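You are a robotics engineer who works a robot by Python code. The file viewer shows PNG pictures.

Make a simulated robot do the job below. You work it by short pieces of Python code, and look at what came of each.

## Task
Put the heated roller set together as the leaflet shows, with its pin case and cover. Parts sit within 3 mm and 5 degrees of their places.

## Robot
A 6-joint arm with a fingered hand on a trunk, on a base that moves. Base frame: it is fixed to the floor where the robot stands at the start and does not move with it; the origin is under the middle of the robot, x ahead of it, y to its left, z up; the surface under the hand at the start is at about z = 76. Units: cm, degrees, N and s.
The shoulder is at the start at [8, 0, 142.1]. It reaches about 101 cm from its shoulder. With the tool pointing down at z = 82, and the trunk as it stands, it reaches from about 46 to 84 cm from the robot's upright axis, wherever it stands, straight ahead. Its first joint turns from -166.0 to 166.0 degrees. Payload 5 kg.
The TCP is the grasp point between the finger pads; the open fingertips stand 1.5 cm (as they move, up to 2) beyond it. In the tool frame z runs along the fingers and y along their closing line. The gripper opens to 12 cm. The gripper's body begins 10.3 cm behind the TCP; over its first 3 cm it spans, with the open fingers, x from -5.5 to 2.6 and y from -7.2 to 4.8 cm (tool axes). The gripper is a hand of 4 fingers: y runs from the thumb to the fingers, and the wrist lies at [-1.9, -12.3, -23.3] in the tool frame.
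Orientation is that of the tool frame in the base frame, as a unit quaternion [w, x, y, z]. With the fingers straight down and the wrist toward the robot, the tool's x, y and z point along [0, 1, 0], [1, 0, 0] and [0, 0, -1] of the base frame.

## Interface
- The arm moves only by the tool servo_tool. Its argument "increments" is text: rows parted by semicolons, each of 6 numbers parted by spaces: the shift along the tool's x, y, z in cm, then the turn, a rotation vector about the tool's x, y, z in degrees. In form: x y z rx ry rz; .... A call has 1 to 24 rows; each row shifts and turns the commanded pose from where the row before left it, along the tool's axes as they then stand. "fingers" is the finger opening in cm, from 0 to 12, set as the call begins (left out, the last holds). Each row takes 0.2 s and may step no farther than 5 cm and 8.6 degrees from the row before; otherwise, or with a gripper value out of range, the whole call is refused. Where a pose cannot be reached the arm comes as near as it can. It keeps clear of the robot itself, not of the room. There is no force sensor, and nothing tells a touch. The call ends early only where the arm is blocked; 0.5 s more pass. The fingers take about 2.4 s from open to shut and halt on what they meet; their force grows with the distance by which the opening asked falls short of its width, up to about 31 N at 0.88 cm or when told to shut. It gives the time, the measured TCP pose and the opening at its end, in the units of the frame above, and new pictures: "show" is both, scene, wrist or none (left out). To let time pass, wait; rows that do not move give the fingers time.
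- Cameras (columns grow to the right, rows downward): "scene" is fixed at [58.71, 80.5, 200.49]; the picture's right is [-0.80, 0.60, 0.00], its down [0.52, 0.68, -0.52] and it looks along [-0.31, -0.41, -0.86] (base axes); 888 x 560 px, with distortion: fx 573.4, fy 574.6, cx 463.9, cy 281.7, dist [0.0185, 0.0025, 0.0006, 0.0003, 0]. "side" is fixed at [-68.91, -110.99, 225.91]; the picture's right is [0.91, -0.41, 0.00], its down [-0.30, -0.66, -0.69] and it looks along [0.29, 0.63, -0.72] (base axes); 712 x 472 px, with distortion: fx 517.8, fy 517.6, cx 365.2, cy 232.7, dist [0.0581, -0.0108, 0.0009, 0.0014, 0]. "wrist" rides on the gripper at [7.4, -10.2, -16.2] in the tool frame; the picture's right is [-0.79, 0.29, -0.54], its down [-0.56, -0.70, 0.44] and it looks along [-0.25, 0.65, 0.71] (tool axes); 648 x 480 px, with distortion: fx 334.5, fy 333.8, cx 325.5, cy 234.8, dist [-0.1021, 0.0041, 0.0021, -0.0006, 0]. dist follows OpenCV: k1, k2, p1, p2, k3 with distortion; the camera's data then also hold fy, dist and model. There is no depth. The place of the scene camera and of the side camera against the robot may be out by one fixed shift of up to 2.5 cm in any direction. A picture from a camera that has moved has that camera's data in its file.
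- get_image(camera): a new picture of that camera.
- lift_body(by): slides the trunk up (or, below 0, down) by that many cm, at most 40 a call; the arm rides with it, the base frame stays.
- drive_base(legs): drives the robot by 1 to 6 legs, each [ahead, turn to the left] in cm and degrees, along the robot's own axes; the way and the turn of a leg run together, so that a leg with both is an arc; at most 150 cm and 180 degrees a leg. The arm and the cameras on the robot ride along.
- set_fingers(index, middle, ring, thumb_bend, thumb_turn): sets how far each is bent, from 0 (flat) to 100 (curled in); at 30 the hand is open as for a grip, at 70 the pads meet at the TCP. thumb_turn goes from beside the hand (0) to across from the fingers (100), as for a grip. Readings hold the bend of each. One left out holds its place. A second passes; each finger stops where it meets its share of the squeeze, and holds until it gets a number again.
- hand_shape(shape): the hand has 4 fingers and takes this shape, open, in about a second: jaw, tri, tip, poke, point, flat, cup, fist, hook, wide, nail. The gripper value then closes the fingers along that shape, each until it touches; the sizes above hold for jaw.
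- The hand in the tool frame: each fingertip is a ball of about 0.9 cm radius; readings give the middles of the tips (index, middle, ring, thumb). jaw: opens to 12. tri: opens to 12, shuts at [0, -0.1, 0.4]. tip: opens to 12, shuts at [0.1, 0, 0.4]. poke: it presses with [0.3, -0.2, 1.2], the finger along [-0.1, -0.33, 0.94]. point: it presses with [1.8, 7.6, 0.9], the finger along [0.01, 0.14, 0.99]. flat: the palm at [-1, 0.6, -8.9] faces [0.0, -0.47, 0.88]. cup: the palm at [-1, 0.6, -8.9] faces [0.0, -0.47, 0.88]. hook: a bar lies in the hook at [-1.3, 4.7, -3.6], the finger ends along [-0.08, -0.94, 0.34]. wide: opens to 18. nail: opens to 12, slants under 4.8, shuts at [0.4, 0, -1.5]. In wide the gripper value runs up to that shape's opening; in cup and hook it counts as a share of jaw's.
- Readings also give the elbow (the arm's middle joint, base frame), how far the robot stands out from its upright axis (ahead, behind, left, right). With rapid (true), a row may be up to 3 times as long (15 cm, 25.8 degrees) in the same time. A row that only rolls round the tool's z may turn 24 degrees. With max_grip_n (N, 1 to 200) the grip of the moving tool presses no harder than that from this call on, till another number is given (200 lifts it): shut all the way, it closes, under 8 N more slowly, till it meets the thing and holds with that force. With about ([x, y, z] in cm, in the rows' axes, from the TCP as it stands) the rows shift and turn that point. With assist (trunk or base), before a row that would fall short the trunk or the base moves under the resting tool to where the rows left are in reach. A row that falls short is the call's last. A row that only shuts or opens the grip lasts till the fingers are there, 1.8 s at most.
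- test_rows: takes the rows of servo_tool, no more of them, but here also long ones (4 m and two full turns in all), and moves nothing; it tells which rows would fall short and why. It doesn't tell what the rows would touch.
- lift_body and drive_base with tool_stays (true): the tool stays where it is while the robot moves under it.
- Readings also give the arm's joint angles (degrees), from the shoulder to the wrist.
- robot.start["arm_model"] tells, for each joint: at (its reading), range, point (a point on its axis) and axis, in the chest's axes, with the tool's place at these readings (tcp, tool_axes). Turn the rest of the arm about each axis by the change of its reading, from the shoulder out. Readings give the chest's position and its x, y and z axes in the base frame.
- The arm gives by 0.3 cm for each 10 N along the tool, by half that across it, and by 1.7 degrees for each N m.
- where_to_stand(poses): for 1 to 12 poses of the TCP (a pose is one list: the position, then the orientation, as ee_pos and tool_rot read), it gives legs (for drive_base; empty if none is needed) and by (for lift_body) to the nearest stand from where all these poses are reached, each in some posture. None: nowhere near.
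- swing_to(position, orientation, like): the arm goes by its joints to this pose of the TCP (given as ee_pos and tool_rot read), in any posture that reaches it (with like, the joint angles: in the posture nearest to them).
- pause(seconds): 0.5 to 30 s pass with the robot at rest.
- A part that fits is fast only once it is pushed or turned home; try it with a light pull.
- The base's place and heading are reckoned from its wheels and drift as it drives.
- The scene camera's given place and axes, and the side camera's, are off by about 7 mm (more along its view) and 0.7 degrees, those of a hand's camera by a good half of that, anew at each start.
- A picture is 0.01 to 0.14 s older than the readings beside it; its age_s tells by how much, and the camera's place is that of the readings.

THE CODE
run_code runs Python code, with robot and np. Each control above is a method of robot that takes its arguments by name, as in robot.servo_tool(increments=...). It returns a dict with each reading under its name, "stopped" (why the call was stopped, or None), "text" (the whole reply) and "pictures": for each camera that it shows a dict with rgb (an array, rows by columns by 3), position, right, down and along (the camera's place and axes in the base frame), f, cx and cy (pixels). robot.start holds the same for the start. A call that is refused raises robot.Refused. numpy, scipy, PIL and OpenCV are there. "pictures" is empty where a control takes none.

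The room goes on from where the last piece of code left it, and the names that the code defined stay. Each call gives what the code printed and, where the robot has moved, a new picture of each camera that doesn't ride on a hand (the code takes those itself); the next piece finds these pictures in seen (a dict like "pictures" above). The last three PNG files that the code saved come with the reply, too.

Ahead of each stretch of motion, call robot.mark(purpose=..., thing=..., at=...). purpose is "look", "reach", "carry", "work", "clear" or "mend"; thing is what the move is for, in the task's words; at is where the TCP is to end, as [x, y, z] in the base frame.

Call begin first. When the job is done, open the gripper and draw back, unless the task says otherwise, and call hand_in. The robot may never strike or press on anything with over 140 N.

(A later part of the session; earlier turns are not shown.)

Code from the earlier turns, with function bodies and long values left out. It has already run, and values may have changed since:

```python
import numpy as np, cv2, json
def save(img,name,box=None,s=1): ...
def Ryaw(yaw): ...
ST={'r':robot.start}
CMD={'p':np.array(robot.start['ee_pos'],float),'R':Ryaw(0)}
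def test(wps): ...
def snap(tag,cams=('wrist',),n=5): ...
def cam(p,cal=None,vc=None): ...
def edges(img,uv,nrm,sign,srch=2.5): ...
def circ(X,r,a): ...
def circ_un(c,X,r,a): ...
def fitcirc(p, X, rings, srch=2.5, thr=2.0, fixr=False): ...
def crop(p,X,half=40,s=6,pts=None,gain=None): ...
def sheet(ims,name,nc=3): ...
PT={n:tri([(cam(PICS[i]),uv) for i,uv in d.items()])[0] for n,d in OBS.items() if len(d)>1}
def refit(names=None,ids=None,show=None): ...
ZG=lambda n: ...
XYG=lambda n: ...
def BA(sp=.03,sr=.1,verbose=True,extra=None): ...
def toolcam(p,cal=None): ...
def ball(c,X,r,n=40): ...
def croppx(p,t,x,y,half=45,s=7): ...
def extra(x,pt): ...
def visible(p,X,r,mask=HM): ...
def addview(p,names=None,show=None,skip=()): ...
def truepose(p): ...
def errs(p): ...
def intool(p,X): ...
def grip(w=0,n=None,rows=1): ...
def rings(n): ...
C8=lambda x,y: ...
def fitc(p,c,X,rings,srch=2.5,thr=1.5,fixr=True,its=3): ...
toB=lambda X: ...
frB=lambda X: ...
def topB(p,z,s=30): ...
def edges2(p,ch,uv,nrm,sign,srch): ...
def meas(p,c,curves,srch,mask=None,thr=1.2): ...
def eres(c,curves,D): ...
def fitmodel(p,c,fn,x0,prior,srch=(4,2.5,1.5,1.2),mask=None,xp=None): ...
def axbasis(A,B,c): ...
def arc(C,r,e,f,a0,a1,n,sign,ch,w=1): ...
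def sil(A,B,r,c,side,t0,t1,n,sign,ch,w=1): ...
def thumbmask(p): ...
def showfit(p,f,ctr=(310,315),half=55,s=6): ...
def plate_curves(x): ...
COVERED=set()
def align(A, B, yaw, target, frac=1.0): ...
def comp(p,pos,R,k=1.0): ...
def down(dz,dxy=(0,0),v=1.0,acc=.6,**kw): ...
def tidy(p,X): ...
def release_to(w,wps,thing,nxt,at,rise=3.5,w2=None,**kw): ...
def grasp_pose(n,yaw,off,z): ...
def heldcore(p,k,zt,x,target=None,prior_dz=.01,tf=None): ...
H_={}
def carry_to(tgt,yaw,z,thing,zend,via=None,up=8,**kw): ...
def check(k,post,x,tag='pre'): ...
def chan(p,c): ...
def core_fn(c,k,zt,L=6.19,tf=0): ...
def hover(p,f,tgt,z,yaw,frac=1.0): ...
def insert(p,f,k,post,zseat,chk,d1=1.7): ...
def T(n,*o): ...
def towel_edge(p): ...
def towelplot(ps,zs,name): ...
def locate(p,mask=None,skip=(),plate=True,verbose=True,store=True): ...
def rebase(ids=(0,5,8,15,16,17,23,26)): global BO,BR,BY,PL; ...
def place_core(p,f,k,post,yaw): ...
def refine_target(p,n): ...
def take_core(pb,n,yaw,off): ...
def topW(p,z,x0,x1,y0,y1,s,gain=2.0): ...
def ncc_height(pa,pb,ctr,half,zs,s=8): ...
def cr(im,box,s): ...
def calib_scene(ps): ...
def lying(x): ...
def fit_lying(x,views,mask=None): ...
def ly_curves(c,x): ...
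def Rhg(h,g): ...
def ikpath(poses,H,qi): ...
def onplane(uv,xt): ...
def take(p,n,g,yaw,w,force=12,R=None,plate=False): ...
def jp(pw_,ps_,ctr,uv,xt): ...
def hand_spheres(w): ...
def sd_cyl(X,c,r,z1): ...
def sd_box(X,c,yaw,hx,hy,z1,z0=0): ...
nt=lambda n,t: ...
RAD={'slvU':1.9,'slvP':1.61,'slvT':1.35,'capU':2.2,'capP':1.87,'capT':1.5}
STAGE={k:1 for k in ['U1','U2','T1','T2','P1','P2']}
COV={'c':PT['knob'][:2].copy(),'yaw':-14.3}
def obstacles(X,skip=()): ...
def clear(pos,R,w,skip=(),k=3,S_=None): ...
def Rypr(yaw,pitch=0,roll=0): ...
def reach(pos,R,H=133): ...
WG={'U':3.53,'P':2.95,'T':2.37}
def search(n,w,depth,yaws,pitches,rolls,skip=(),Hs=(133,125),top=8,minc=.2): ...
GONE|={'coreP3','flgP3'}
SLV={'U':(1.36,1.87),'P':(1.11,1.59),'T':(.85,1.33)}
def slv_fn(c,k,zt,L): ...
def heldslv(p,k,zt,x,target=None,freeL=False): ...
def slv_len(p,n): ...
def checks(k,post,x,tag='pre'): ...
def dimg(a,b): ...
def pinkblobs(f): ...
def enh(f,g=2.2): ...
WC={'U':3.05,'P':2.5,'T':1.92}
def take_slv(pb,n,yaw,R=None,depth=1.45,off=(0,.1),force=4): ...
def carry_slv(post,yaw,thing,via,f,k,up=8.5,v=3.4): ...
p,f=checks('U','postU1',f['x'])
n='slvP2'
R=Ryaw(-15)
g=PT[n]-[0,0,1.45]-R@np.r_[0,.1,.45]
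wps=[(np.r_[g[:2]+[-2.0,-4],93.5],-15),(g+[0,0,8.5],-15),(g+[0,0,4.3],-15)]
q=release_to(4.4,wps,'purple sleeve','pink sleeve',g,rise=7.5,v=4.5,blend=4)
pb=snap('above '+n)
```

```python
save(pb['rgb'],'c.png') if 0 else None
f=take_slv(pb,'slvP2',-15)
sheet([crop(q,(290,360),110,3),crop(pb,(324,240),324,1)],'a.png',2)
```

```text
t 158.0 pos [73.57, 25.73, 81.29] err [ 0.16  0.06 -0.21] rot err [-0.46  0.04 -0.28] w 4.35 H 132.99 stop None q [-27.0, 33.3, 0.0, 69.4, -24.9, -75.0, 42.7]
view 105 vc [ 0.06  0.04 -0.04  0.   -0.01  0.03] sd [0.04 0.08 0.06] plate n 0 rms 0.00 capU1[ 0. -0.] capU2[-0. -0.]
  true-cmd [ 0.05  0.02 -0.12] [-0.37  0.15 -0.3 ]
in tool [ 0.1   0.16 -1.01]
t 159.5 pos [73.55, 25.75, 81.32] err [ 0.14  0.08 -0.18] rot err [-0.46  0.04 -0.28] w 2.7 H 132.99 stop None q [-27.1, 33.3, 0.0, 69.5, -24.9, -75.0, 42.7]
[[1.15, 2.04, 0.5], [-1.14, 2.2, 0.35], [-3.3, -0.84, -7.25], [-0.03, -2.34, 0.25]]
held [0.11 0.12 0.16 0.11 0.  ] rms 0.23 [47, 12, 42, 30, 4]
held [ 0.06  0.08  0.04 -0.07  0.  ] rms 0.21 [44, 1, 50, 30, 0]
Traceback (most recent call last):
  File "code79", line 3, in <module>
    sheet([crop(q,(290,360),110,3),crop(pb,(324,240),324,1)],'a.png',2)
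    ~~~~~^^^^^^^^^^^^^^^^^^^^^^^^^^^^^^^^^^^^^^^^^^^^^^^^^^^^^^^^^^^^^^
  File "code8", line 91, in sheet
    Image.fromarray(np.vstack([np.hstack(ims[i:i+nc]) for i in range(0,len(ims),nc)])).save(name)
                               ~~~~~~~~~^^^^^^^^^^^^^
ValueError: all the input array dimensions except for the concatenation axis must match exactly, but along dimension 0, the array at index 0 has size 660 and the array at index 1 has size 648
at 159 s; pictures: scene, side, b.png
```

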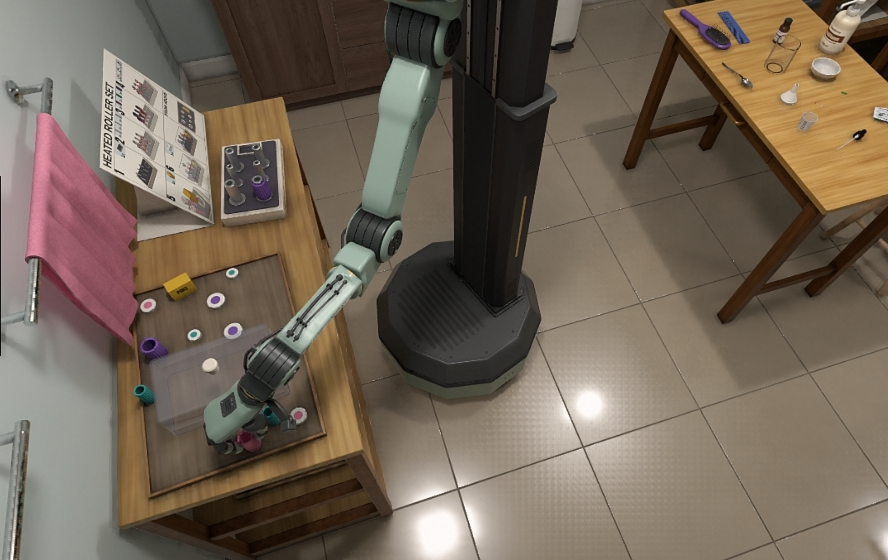

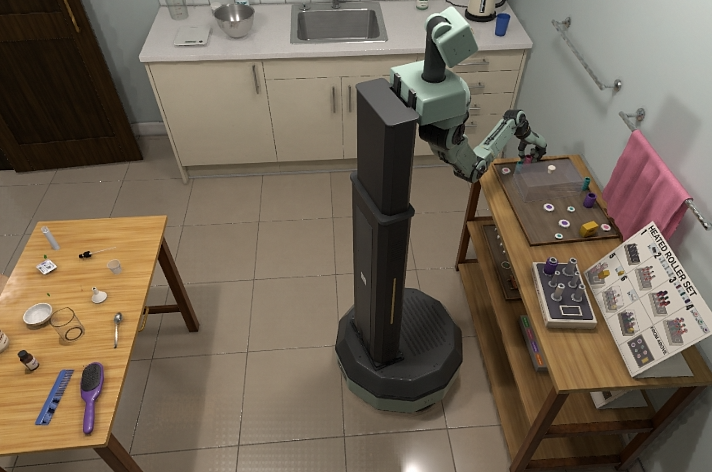

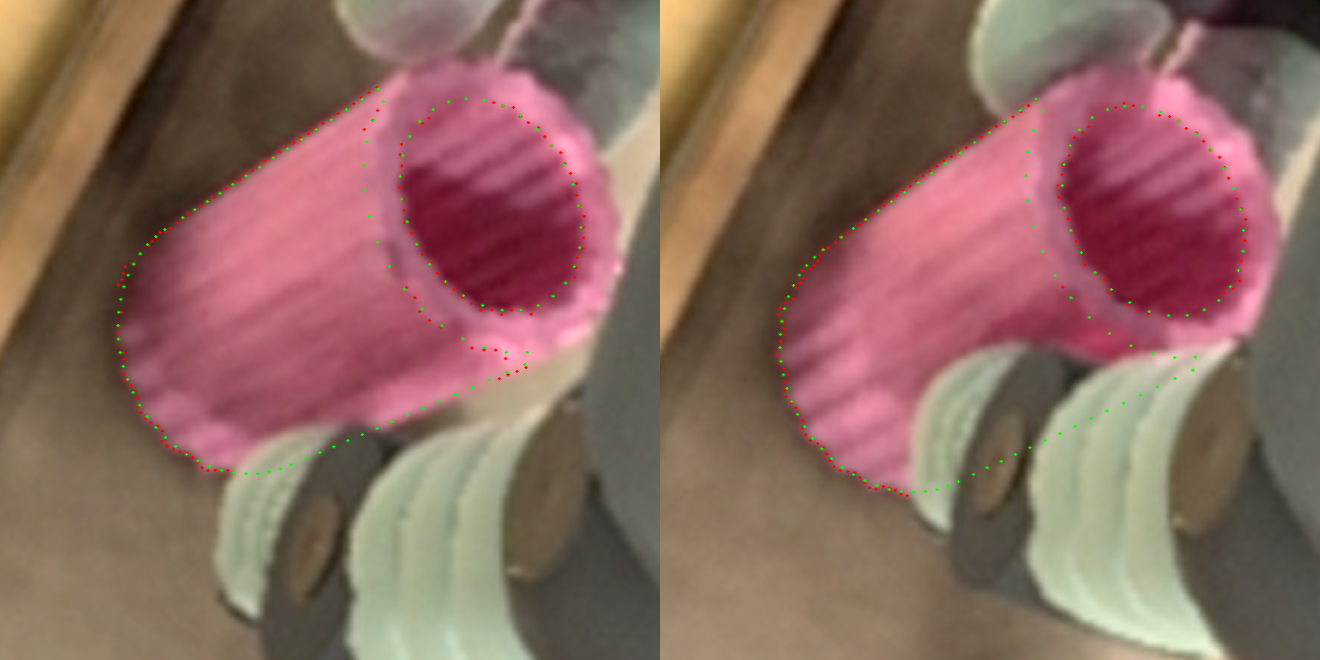

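```python
p,f=carry_slv('postP2',-25,'pink sleeve',[],f,'P',up=13.0,v=3.4)
```

```text
t 166.4 pos [42.24, -43.48, 93.12] err [0.05 0.2  0.12] rot err [-0.19 -0.12 -0.07] w 2.7 H 132.99 stop None q [61.0, 20.8, 0.0, 111.8, 21.1, -100.2, -26.2]
view 107 vc [ 0.05  0.    0.01  0.02 -0.02  0.08] sd [0.01 0.02 0.03] plate n 80 rms 0.07 capP1[ 0. -0.]
  true-cmd [-0.01  0.15  0.07] [-0.15 -0.16  0.11]
held [ 0.08  0.09 -0.13 -0.12  0.  ] rms 0.19 [55, 16, 36, 30, 0] top [ 0.1   0.07 94.08] bottom [-0.18 -0.05 88.48]
[[1.15, 2.04, 0.5], [-1.11, 2.08, 0.41], [-3.27, -0.74, -7.39], [-0.03, -2.34, 0.25]]
at 166 s; pictures: scene, side, a.png
```

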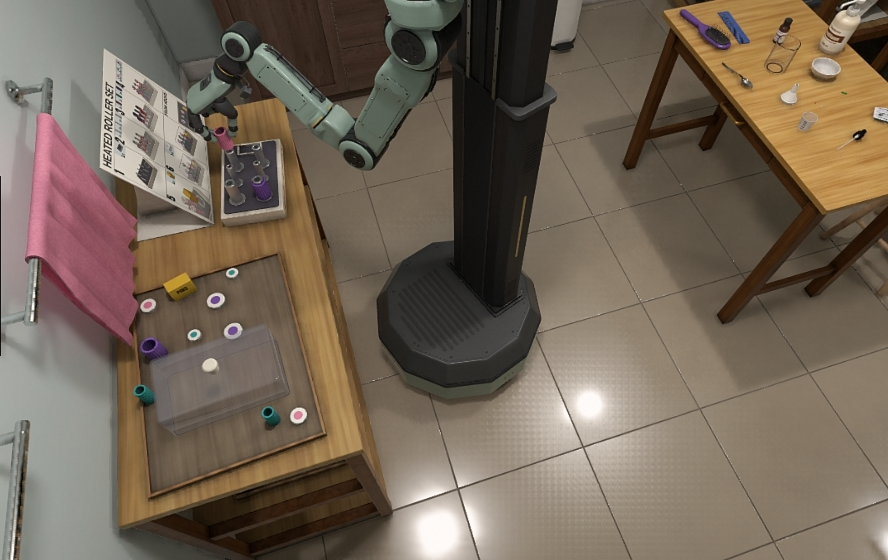

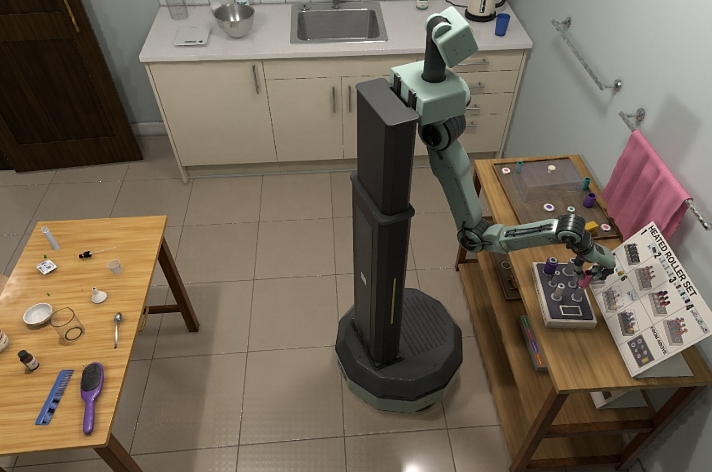

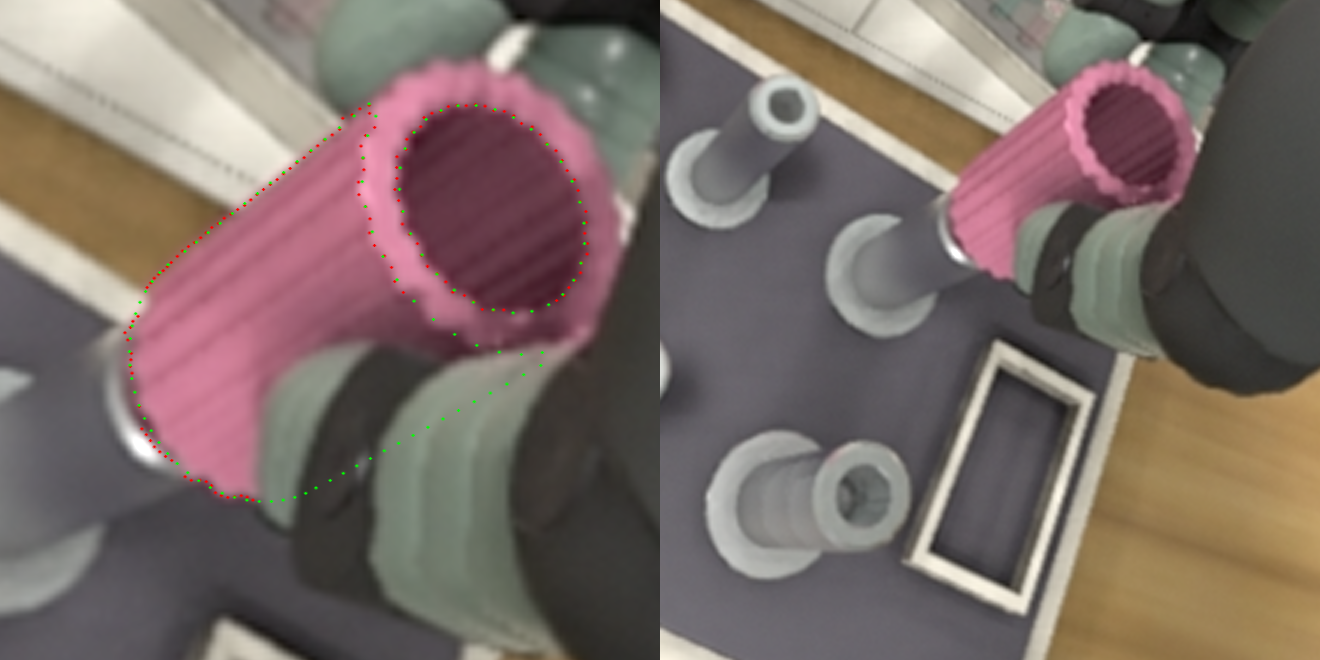

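```python
hover(p,f,PT['postP2'],87.5,-25)
p,f=checks('P','postP2',f['x'])
sheet([showfit(p,f),crop(p,(290,360),110,3)],'b.png',2)
assert np.linalg.norm(f['wB'][:2]-PT['postP2'][:2])<.25
p3,f3=insert(p,f,'P','postP2',81.0,checks)
```

```text
t 167.1 pos [42.1, -43.55, 92.05] err [-0.04  0.17  0.03] rot err [-0.15  0.26  0.21] w 2.7 H 132.99 stop None q [62.5, 19.6, 0.0, 110.7, 24.1, -97.8, -26.5]
view 108 vc [-0.13 -0.05 -0.01  0.06 -0.1   0.1 ] sd [0.01 0.03 0.03] plate n 72 rms 0.05 capP1[ 0.  -0.1]
  true-cmd [-0.06  0.1   0.02] [-0.3   0.16  0.23]
held [ 0.08  0.09 -0.15 -0.1   0.  ] rms 0.20 [55, 15, 49, 29, 0] top [-0.04 -0.05 93.07] bottom [-0.07 -0.09 87.46]
t 168.6 pos [42.12, -43.54, 90.5] err [-0.09  0.09  0.18] rot err [-0.34  0.14  0.11] w 2.7 H 132.99 stop None q [62.4, 18.4, 0.0, 109.5, 23.8, -95.5, -27.5]
view 109 vc [-0.14 -0.   -0.09  0.06 -0.08  0.1 ] sd [0.01 0.03 0.03] plate n 72 rms 0.07 capP1[ 0.  -0.1]
  true-cmd [-0.05 -0.02  0.14] [-0.27  0.23  0.23]
held [ 0.06  0.1  -0.1  -0.12  0.  ] rms 0.22 [54, 17, 50, 29, 0] top [ 0.03 -0.1  91.48] bottom [ 0.01 -0.06 85.87]
t 170.0 pos [42.19, -43.55, 85.54] err [0.01 0.01 0.09] rot err [-0.3   0.3   0.11] w 2.7 H 132.99 stop None q [62.4, 15.0, 0.0, 105.2, 23.7, -88.6, -30.5]
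view 110 vc [ 0.01  0.   -0.04 -0.01  0.01  0.1 ] sd [0.01 0.02 0.02] plate n 63 rms 0.05 
  true-cmd [-0.07  0.09  0.01] [-0.24  0.33  0.23]
held [ 0.12  0.03  0.08 -0.45 -0.  ] rms 0.20 [32, 18, 49, 26, 0] top [-0.04  0.16 86.48] bottom [-0.28  0.44 80.87]
at 170 s; pictures: scene, side, b.png, a.png
```

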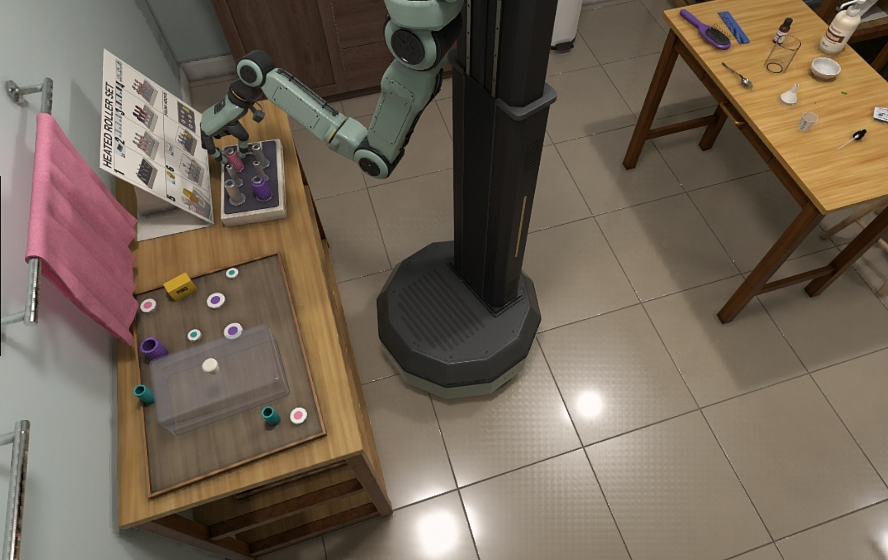

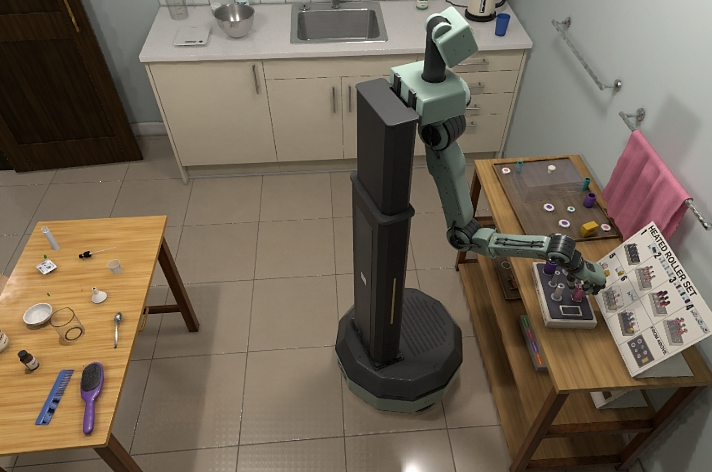

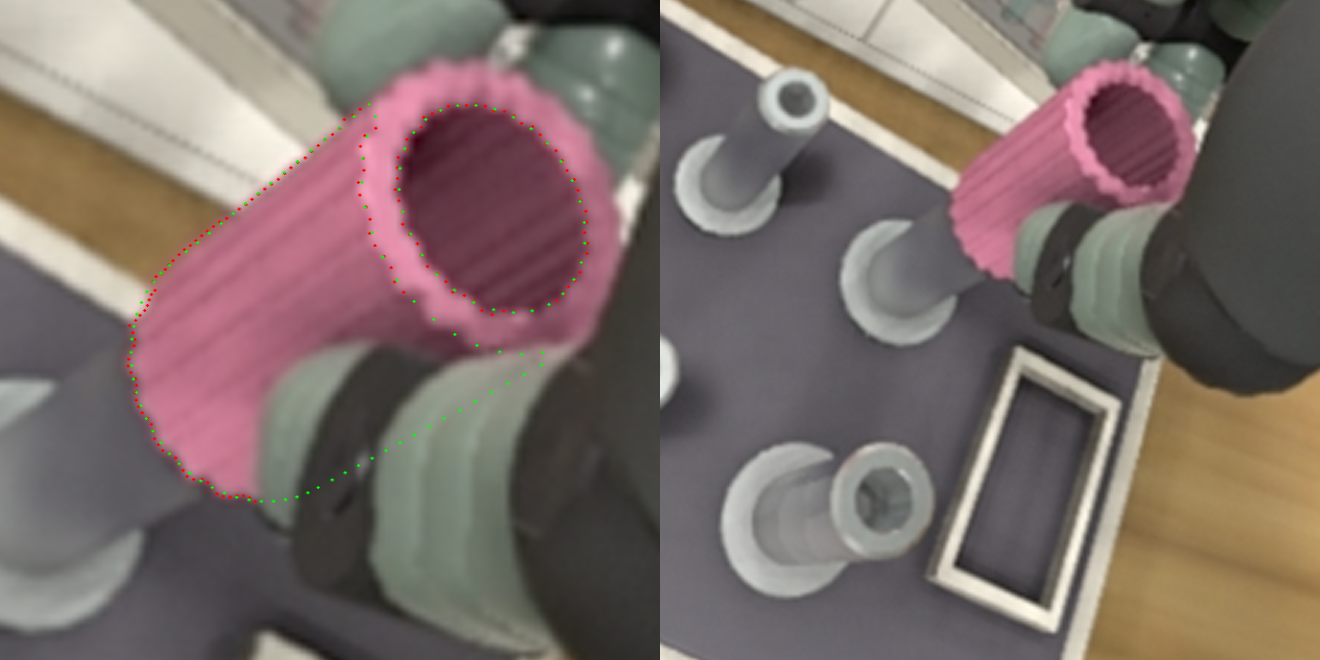

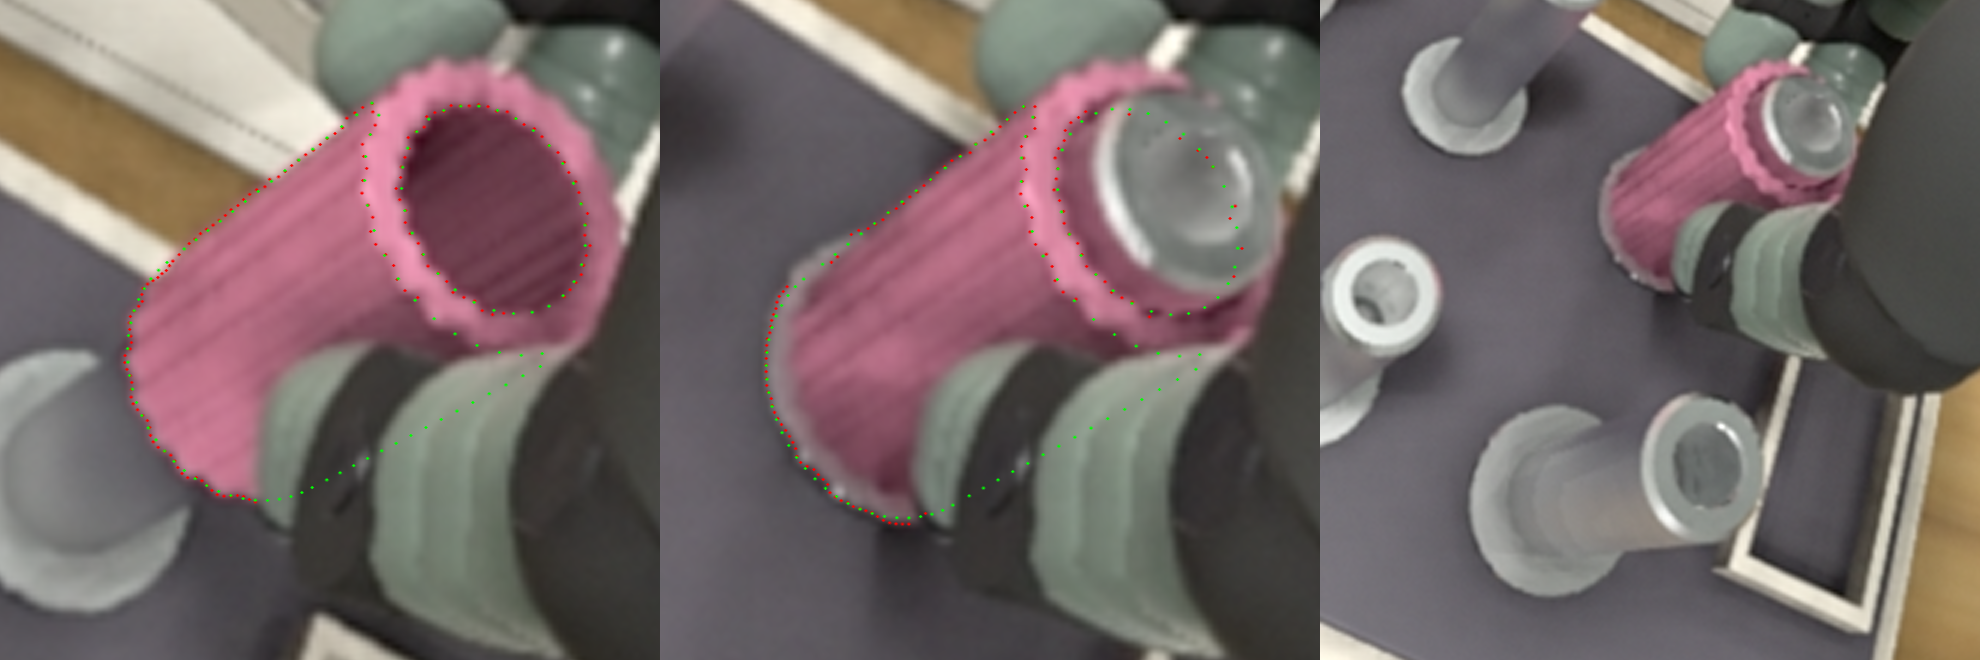

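```python
STAGE['P2']=2
for w in (3.6,4.0): print(w,clear(CMD['p'],CMD['R'],w,skip=['postP2']))
print(PT['slvT2'],COV)
search('slvT2',3.7,1.45,range(-60,61,15),(0,),(0,-5,-10),top=14)
for yaw in (-30,-15,0,15):
    R=Ryaw(yaw);pos=PT['slvT2']-[0,0,1.45]-R@[0,0,.45];print(yaw,clear(pos,R,3.7,['slvT2']))
```

```text
3.6 [(0.9, 'postP1'), (3.53, 'postT2'), (4.63, 'postT1')]
4.0 [(0.73, 'postP1'), (3.63, 'postT2'), (4.56, 'postT1')]
[67.52 23.76 82.4 ] {'c': array([71.97, 10.32]), 'yaw': -14.3}
   (0, 0, -10, [(1.25, 'cover'), (2.43, 'capP2')]) ['el83 w-79', 'el92 w-89']
   (15, 0, -10, [(1.37, 'cover'), (2.72, 'capP2')]) ['el87 w-74', 'el95 w-86']
   (15, 0, -5, [(0.89, 'cover'), (2.73, 'capP2')]) ['el88 w-74', 'el96 w-85']
   (-15, 0, -10, [(0.85, 'cover'), (2.29, 'capP2')]) ['el78 w-85', 'el86 w-94']
   (30, 0, -10, [(0.85, 'cover'), (3.13, 'capP2')]) ['el89 w-72', 'el97 w-84']
   (0, 0, -5, [(0.73, 'cover'), (2.44, 'capP2')]) ['el86 w-77', 'el94 w-88']
   (30, 0, -5, [(0.55, 'cover'), (3.14, 'capP2')]) ['el88 w-73', 'el96 w-84']
   (15, 0, 0, [(0.42, 'cover'), (2.73, 'capP2')]) ['el88 w-73', 'el97 w-85']
   (-15, 0, -5, [(0.4, 'cover'), (2.29, 'capP2')]) ['el81 w-83', 'el90 w-93']
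   (30, 0, 0, [(0.25, 'cover'), (3.15, 'capP2')]) ['el87 w-73', 'el95 w-85']
   (0, 0, 0, [(0.21, 'cover'), (2.44, 'capP2')]) ['el88 w-76', 'el96 w-87']
-30 [(-0.65, 'cover'), (2.26, 'capP2'), (6.76, 'knob')]
-15 [(-0.01, 'cover'), (2.3, 'capP2'), (6.76, 'knob')]
0 [(0.21, 'cover'), (2.44, 'capP2'), (7.16, 'knob')]
15 [(0.42, 'cover'), (2.73, 'capP2'), (7.63, 'knob')]
at 170 s; pictures: none, as the robot has not moved
```

```python
n='slvT2';R=Rypr(10,0,-8);g=PT[n]-[0,0,1.45]-R@np.r_[0,.1,.45]
print(clear(g,R,3.8,[n]))
Rp=Rypr(-25,0,-8);gp=np.r_[PT['postT2'][:2],86.5-1.45]-Rp@np.r_[0,.1,.45];print('place',clear(gp,Rp,3.4,['postT2']),reach(gp,Rp,133),reach(gp+[0,0,8.5],Rp,133))
wps=[(np.r_[g[:2]+[-2.0,-4],93.5],R),(g+[0,0,8.5],R),(g+[0,0,4.3],R)]
test([(CMD['p']+[0,0,7],CMD['R'])]+wps)
q=release_to(3.8,wps,'pink sleeve','teal sleeve',g,rise=7.5,v=4.5,blend=4)
pb=snap('above '+n);locate(pb,skip=[n],plate=False);refine_target(pb,n)
sheet([crop(q,(290,360),110,3),crop(pb,(290,340),165,2)],'a.png',2)
```

```text
[(1.08, 'cover'), (2.59, 'capP2'), (8.73, 'knob')]
place [(1.27, 'postT1'), (2.68, 'postP2'), (3.11, 'postU2')] el113 w-86 el120 w-100
every row is in reach
fingertips at the last pose, as now bent (base frame): [[69.4, 25.2, 85.0], [69.7, 23.1, 85.4], [67.2, 21.5, 93.5], [65.2, 23.4, 85.4]]
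open 3.85 171.5
t 176.4 pos [67.53, 23.82, 85.41] err [ 0.12  0.01 -0.29] rot err [-0.26  0.44  0.13] w 3.87 H 132.99 stop None q [-26.0, 24.6, 0.0, 91.6, -16.0, -82.1, 10.4]
view 112 vc [ 0.04  0.01  0.09 -0.11 -0.    0.03] sd [0.02 0.01 0.04] plate n 0 rms 0.00 capT2[0.1 0.1] capP1[-0. -0.] knob[-0.1 -0. ] capP2[-0. -0.]
  true-cmd [ 0.21  0.08 -0.16] [-0.38  0.38  0.11]
target shift [-0.02  0.05  0.  ] rms 0.28 40
at 176 s; pictures: scene, side, a.png
```

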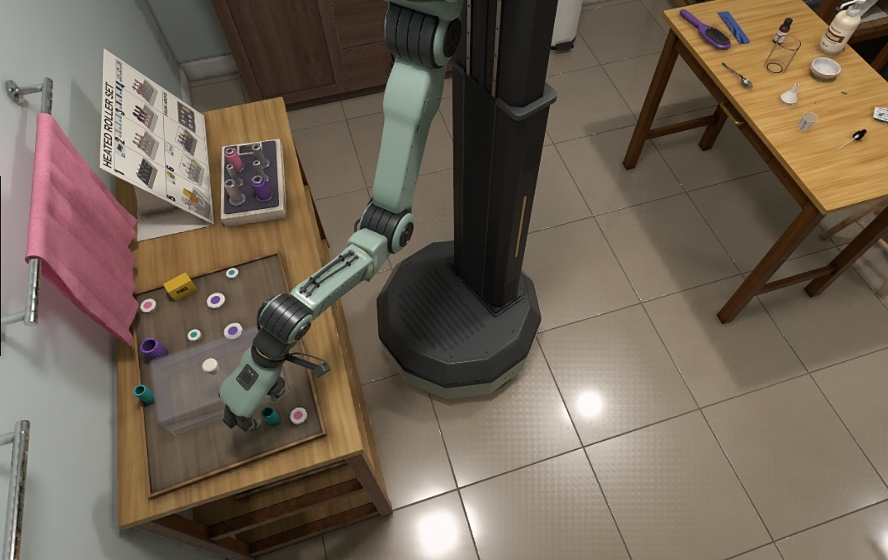

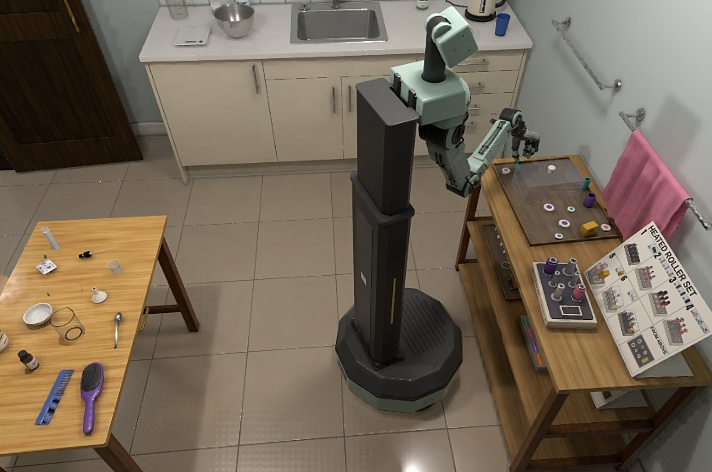

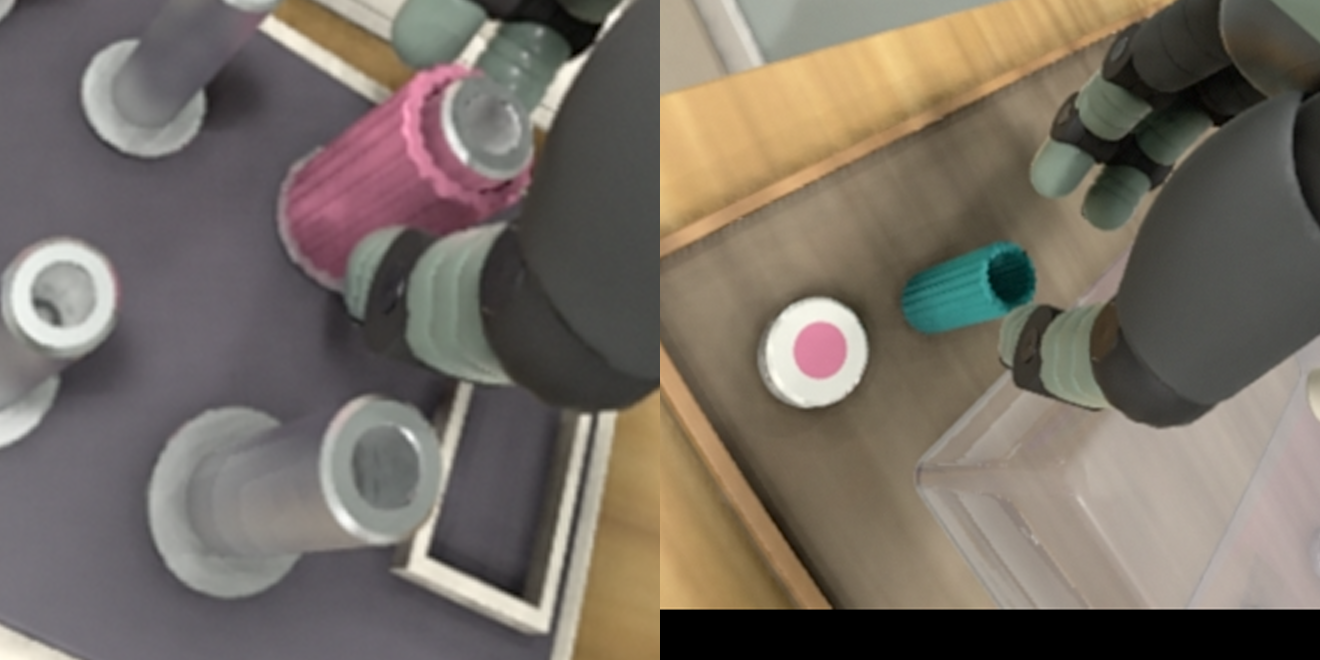

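```python
def heldslv(p,k,zt,x,target=None,freeL=False):
    c=toolcam(p);L=H_.get('L',5.2)
    f=fitmodel(p,c,slv_fn(c,k,zt,L),x,np.array([1,1,1,1,.0003]),mask=thumbmask(p),xp=np.r_[x[:4],0])
    x=f['x'];A=np.r_[x[:2],zt];Bf=np.r_[x[2:4],zt+L];B=A+(Bf-A)*5.6/np.linalg.norm(Bf-A)
    f['A'],f['B']=A,B;a,Rr=truepose(p);f['wA'],f['wB']=a+Rr@A,a+Rr@B
    print('held',x,'rms %.2f'%f['rms'],f['n'],*(['top',f['wA']-np.r_[target[:2],0],'bottom',f['wB']-np.r_[target[:2],0]] if target is not None else []))
    return f
def take_slv(pb,n,yaw,R=None,depth=1.45,off=(0,.1),force=4):
    k=n[3];R=Ryaw(yaw) if R is None else R
    g=PT[n]-[0,0,depth]-R@np.r_[off,.45]
    h=take(pb,n,g,yaw,WC[k],force,R)
    b=intool(H_['pre'],PT[n]-[0,0,5.3]);H_['L']=b[2]-H_['zt']
    f0=heldslv(H_['pre'],k,H_['zt'],np.r_[H_['t'][:2],b[:2],0]);f=heldslv(h,k,H_['zt'],f0['x'])
    H_['f0']=f0;sheet([showfit(H_['pre'],f0),showfit(h,f)],'b.png',2)
    return f
f=take_slv(pb,'slvT2',10,R=Rypr(10,0,-8))
```

```text
t 177.8 pos [67.22, 23.75, 81.33] err [ 0.05 -0.02 -0.22] rot err [-0.19  0.29  0.2 ] w 3.87 H 132.99 stop None q [-25.9, 22.1, 0.0, 88.0, -16.1, -75.9, 12.3]
view 113 vc [ 0.12  0.03  0.04 -0.06 -0.03  0.04] sd [0.02 0.02 0.05] plate n 0 rms 0.00 capT2[-0.  0.] capP1[ 0.  -0.1] capP2[ 0. -0.]
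  true-cmd [ 0.08  0.02 -0.17] [-0.23  0.48  0.23]
in tool [-0.16  0.24 -1.01]
t 179.3 pos [67.23, 23.74, 81.37] err [ 0.06 -0.03 -0.18] rot err [-0.19  0.29  0.2 ] w 2.18 H 132.99 stop None q [-25.9, 22.1, 0.0, 88.1, -16.1, -75.9, 12.3]
[[1.07, 1.77, 0.5], [-1.07, 2.01, 0.31], [-3.31, -0.71, -6.97], [0.01, -1.9, 0.33]]
held [-0.2   0.28  0.42  0.26  0.  ] rms 0.21 [54, 7, 46, 30, 0]
held [-0.19  0.17  0.42  0.15  0.  ] rms 0.22 [36, 5, 46, 26, 0]
at 179 s; pictures: scene, side, b.png
```

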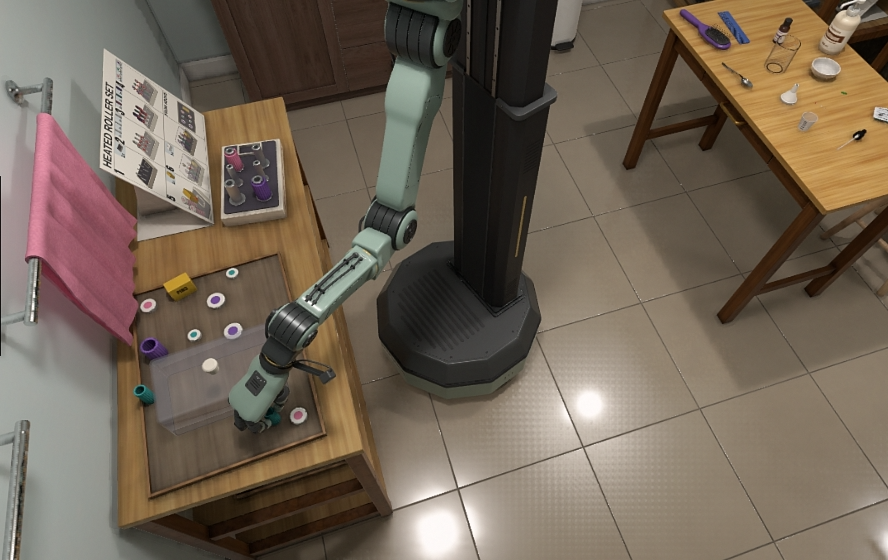

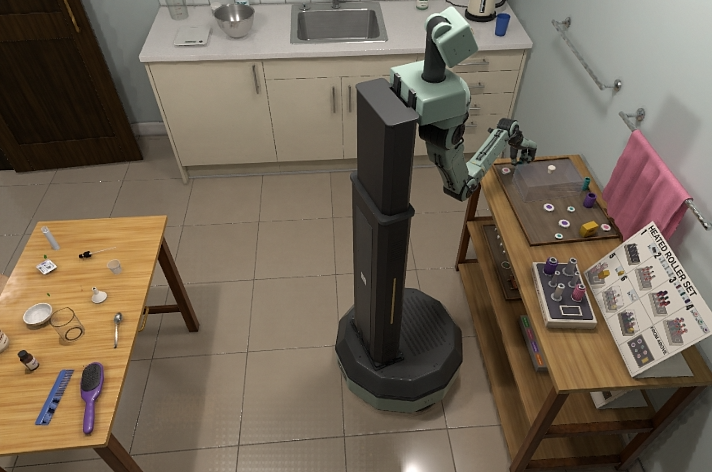

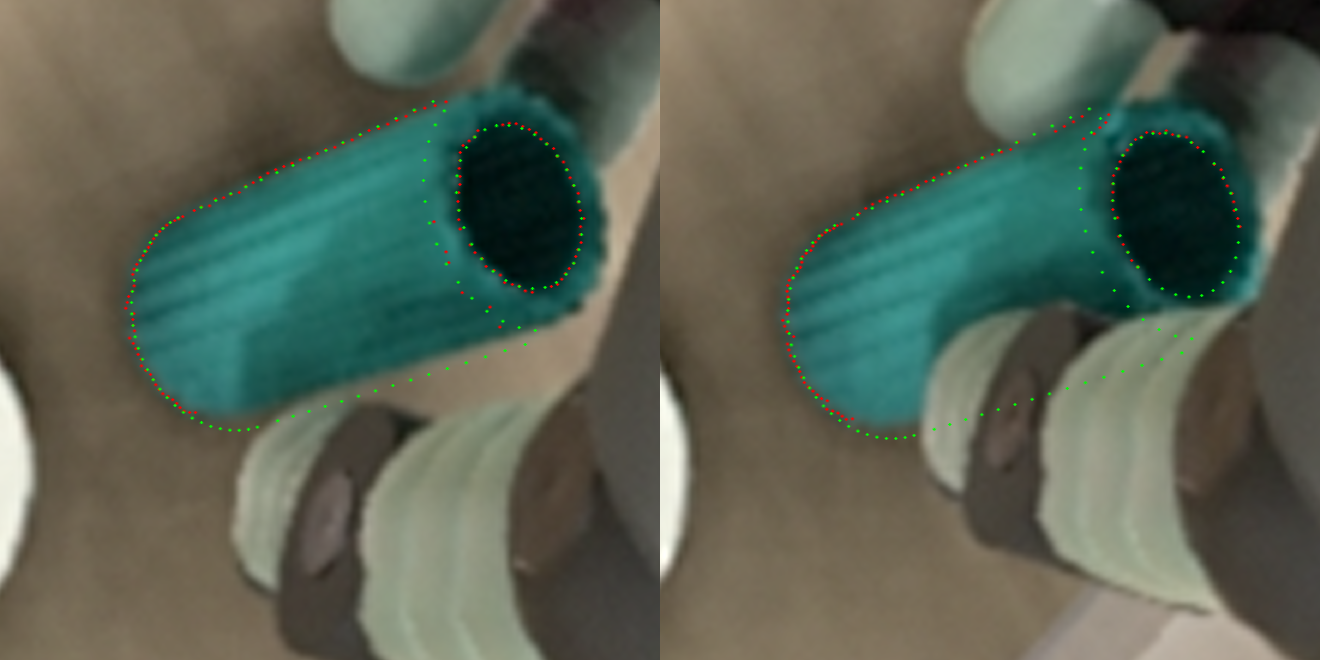

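```python
print(SLV)
def fit_dims(p,n_top,k,mask=None):
    c=cam(p)
    def fn(x):
        A=np.r_[x[:2],n_top[2]];B=np.r_[x[:2],n_top[2]-x[4]];u,e,f=axbasis(A,B,c);rb,ro=x[2],x[3]
        return [arc(A,rb,e,f,0,354,60,1,'max'),arc(B,ro,e,f,-85,85,60,0,'rgb'),sil(A,B,ro,c,1,.1,.95,30,0,'rgb'),sil(A,B,ro,c,-1,.1,.95,30,0,'rgb')]
    x0=np.r_[n_top[:2],SLV[k][0],SLV[k][1]-.07,5.3]
    ff=fitmodel(p,c,fn,x0,np.ones(5),mask=mask,xp=x0);print(ff['x'],ff['rms'],ff['n']);return ff
ff1=fit_dims(pb,PT['slvT2'],'T');ff2=fit_dims(H_['pre'],PT['slvT2'],'T')
sheet([showfit(pb,ff1),showfit(H_['pre'],ff2)],'a.png',2)
```

```text
{'U': (1.36, 1.87), 'P': (1.11, 1.59), 'T': (0.85, 1.33)}
[67.66 23.7   1.04  1.27  5.52] 0.24587441841652435 [38, 60, 30, 28]
[67.55 23.79  0.86  1.22  5.45] 0.23235928941186637 [52, 59, 30, 30]
at 179 s; pictures: a.png
```

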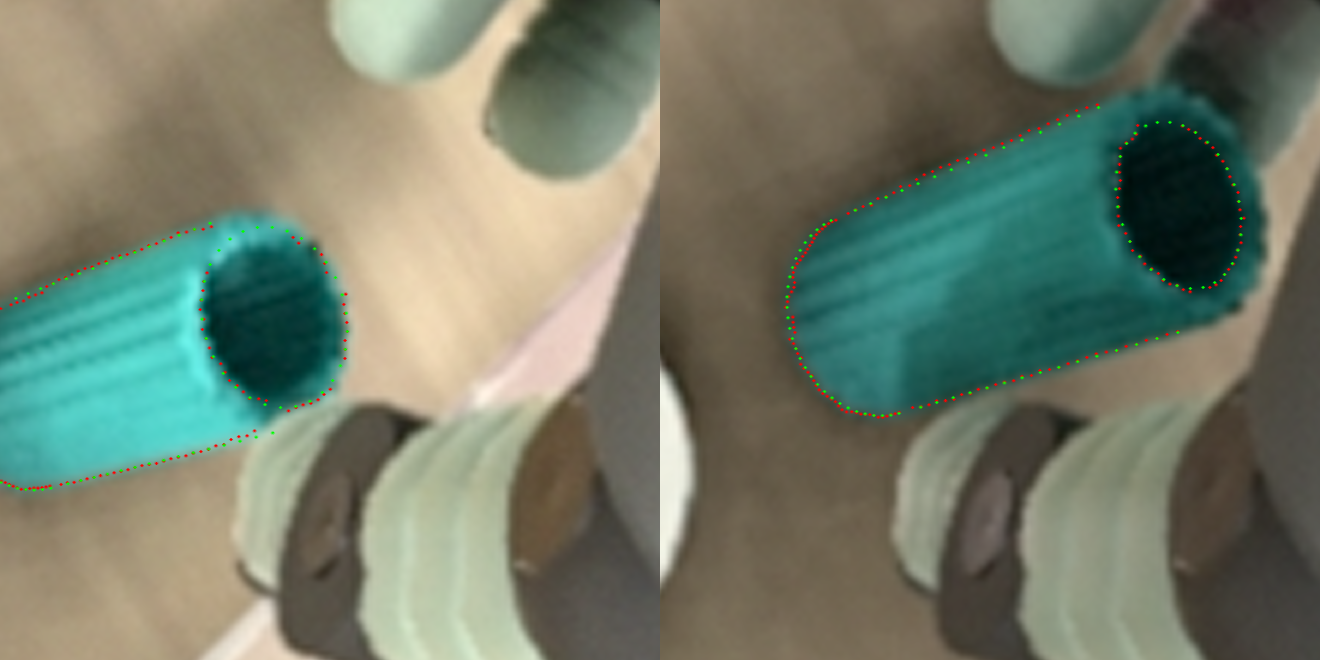

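```python
SLV['T']=(0.86,1.23);H_['L']=5.40
f0=heldslv(H_['pre'],'T',H_['zt'],np.r_[-.16,.24,.55,.26,0],PT['slvT2']);f=heldslv(H_['held'],'T',H_['zt'],f0['x'])
def carry_slv(post,yaw,thing,via,f,k,up=8.5,v=3.4):
    pos,R=align(f['A'],f['B'],yaw,np.r_[PT[post][:2]+[0,-.12],88.4])
    carry_to(pos,R,(pos[2]+.9,pos[2]),thing,pos[2]-7.4,via=via,up=up,v=v,acc=1.2,blend=3.5)
    assert ST['r']['gripper_width']>WC[k]-.12,'lost?'
    p,f=checks(k,post,f['x']);print(p['tips'].tolist())
    sheet([showfit(p,f),crop(p,(290,360),110,3)],'a.png',2);return p,f
p,f=carry_slv('postT2',-25,'teal sleeve',[],f,'T',up=13.0,v=3.4)
```

```text
held [-0.18  0.3   0.53  0.3   0.  ] rms 0.26 [51, 11, 60, 30, 12] top [ 0.06 -0.   82.4 ] bottom [ 0.06 -0.04 76.8 ]
held [-0.19  0.18  0.5   0.19 -0.  ] rms 0.21 [37, 6, 60, 27, 1]
t 185.6 pos [44.73, -38.41, 93.0] err [0.25 0.1  0.03] rot err [-0.18  0.11 -0.14] w 1.84 H 132.99 stop None q [51.0, 16.0, 0.0, 119.8, 9.7, -99.2, -23.6]
view 115 vc [ 0.03  0.07 -0.12  0.02 -0.04  0.08] sd [0.02 0.02 0.03] plate n 64 rms 0.06 capP1[ 0. -0.]
  true-cmd [0.16 0.1  0.14] [-0.24  0.13 -0.12]
held [-0.16  0.05  0.43 -0.09 -0.  ] rms 0.20 [39, 11, 47, 26, 3] top [ 0.06  0.07 94.13] bottom [-0.13  0.02 88.54]
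[[1.08, 1.73, 0.5], [-1.1, 1.87, 0.48], [-3.24, -0.81, -6.73], [0.01, -1.95, 0.28]]
at 186 s; pictures: scene, side, a.png
```

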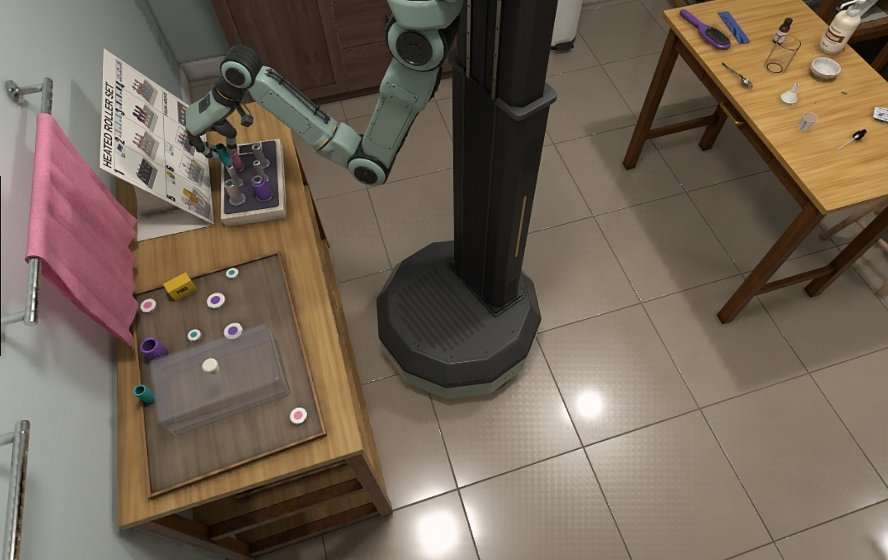

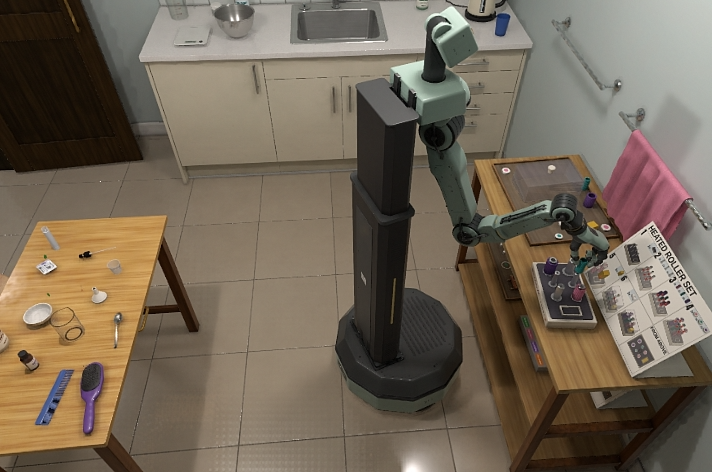

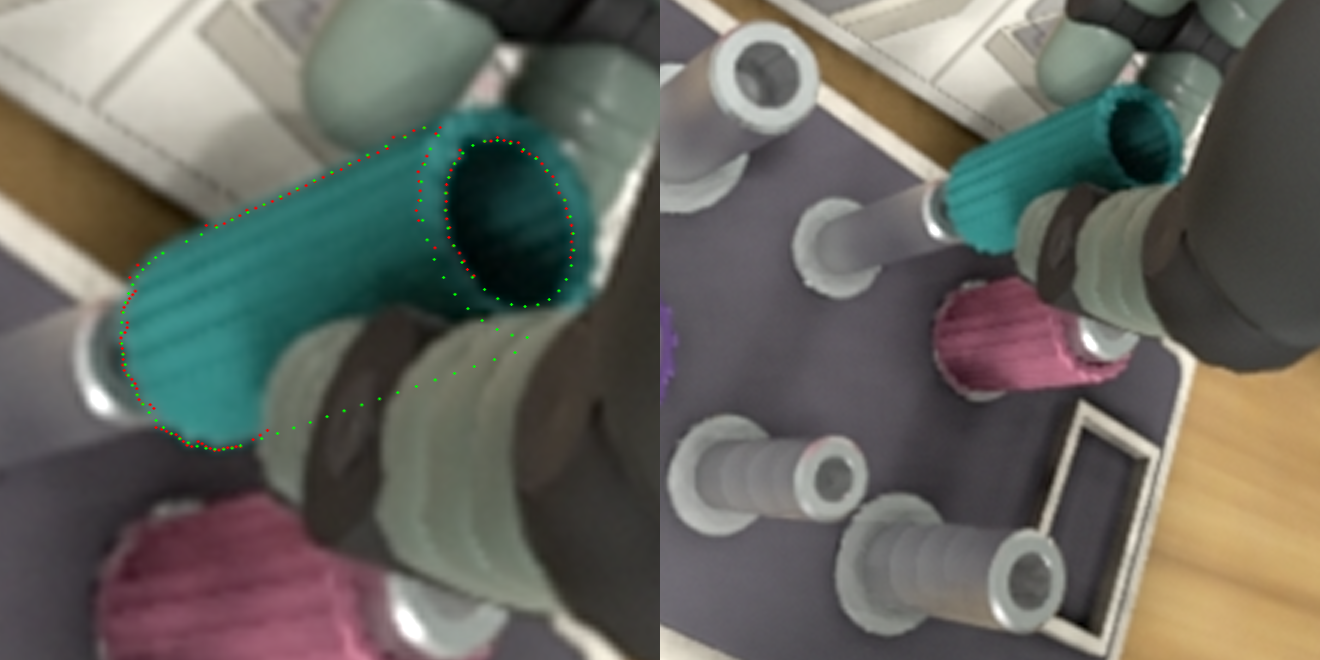

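```python
hover(p,f,PT['postT2'],87.5,-25)
p,f=checks('T','postT2',f['x'])
sheet([showfit(p,f),crop(p,(290,360),110,3)],'b.png',2)
assert np.linalg.norm(f['wB'][:2]-PT['postT2'][:2])<.25
p3,f3=insert(p,f,'T','postT2',81.0,checks)
```

```text
t 186.5 pos [44.51, -38.51, 92.13] err [0.06 0.06 0.19] rot err [-0.36 -0.26 -0.04] w 1.84 H 132.99 stop None q [52.5, 14.3, 0.0, 119.4, 12.5, -96.2, -24.2]
view 116 vc [ 0.04  0.04 -0.08  0.04 -0.1   0.12] sd [0.02 0.02 0.03] plate n 61 rms 0.06 capP1[ 0. -0.]
  true-cmd [0.04 0.04 0.15] [-0.31 -0.22  0.15]
held [-0.15  0.04  0.39 -0.06 -0.  ] rms 0.21 [40, 17, 50, 26, 2] top [-0.12 -0.06 93.11] bottom [-0.08 -0.12 87.51]
t 188.0 pos [44.52, -38.34, 90.45] err [-0.02  0.12  0.21] rot err [-0.26 -0.19  0.12] w 1.84 H 132.99 stop None q [52.4, 12.8, 0.0, 118.1, 12.4, -93.5, -24.7]
view 117 vc [-0.03  0.07 -0.1   0.03 -0.07  0.02] sd [0.01 0.02 0.03] plate n 59 rms 0.07 capP1[ 0. -0.]
  true-cmd [0.01 0.02 0.1 ] [-0.29 -0.25  0.16]
held [-0.16  0.05  0.45 -0.09 -0.  ] rms 0.17 [42, 14, 58, 19, 3] top [-0.07  0.04 91.37] bottom [-0.03  0.05 85.77]
t 189.5 pos [44.59, -38.44, 85.58] err [0.01 0.04 0.1 ] rot err [-0.16 -0.13  0.11] w 1.84 H 132.99 stop None q [52.4, 9.4, 0.0, 113.6, 12.4, -85.8, -26.4]
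view 118 vc [-0.12 -0.01 -0.1  -0.08  0.08 -0.  ] sd [0.01 0.01 0.02] plate n 59 rms 0.06 
  true-cmd [0.01 0.02 0.04] [-0.32 -0.07  0.2 ]
held [0.01 0.04 0.36 0.   0.  ] rms 0.23 [26, 1, 60, 21, 0] top [ 0.03  0.16 86.52] bottom [ 0.04 -0.11 80.93]
at 189 s; pictures: scene, side, b.png, a.png
```

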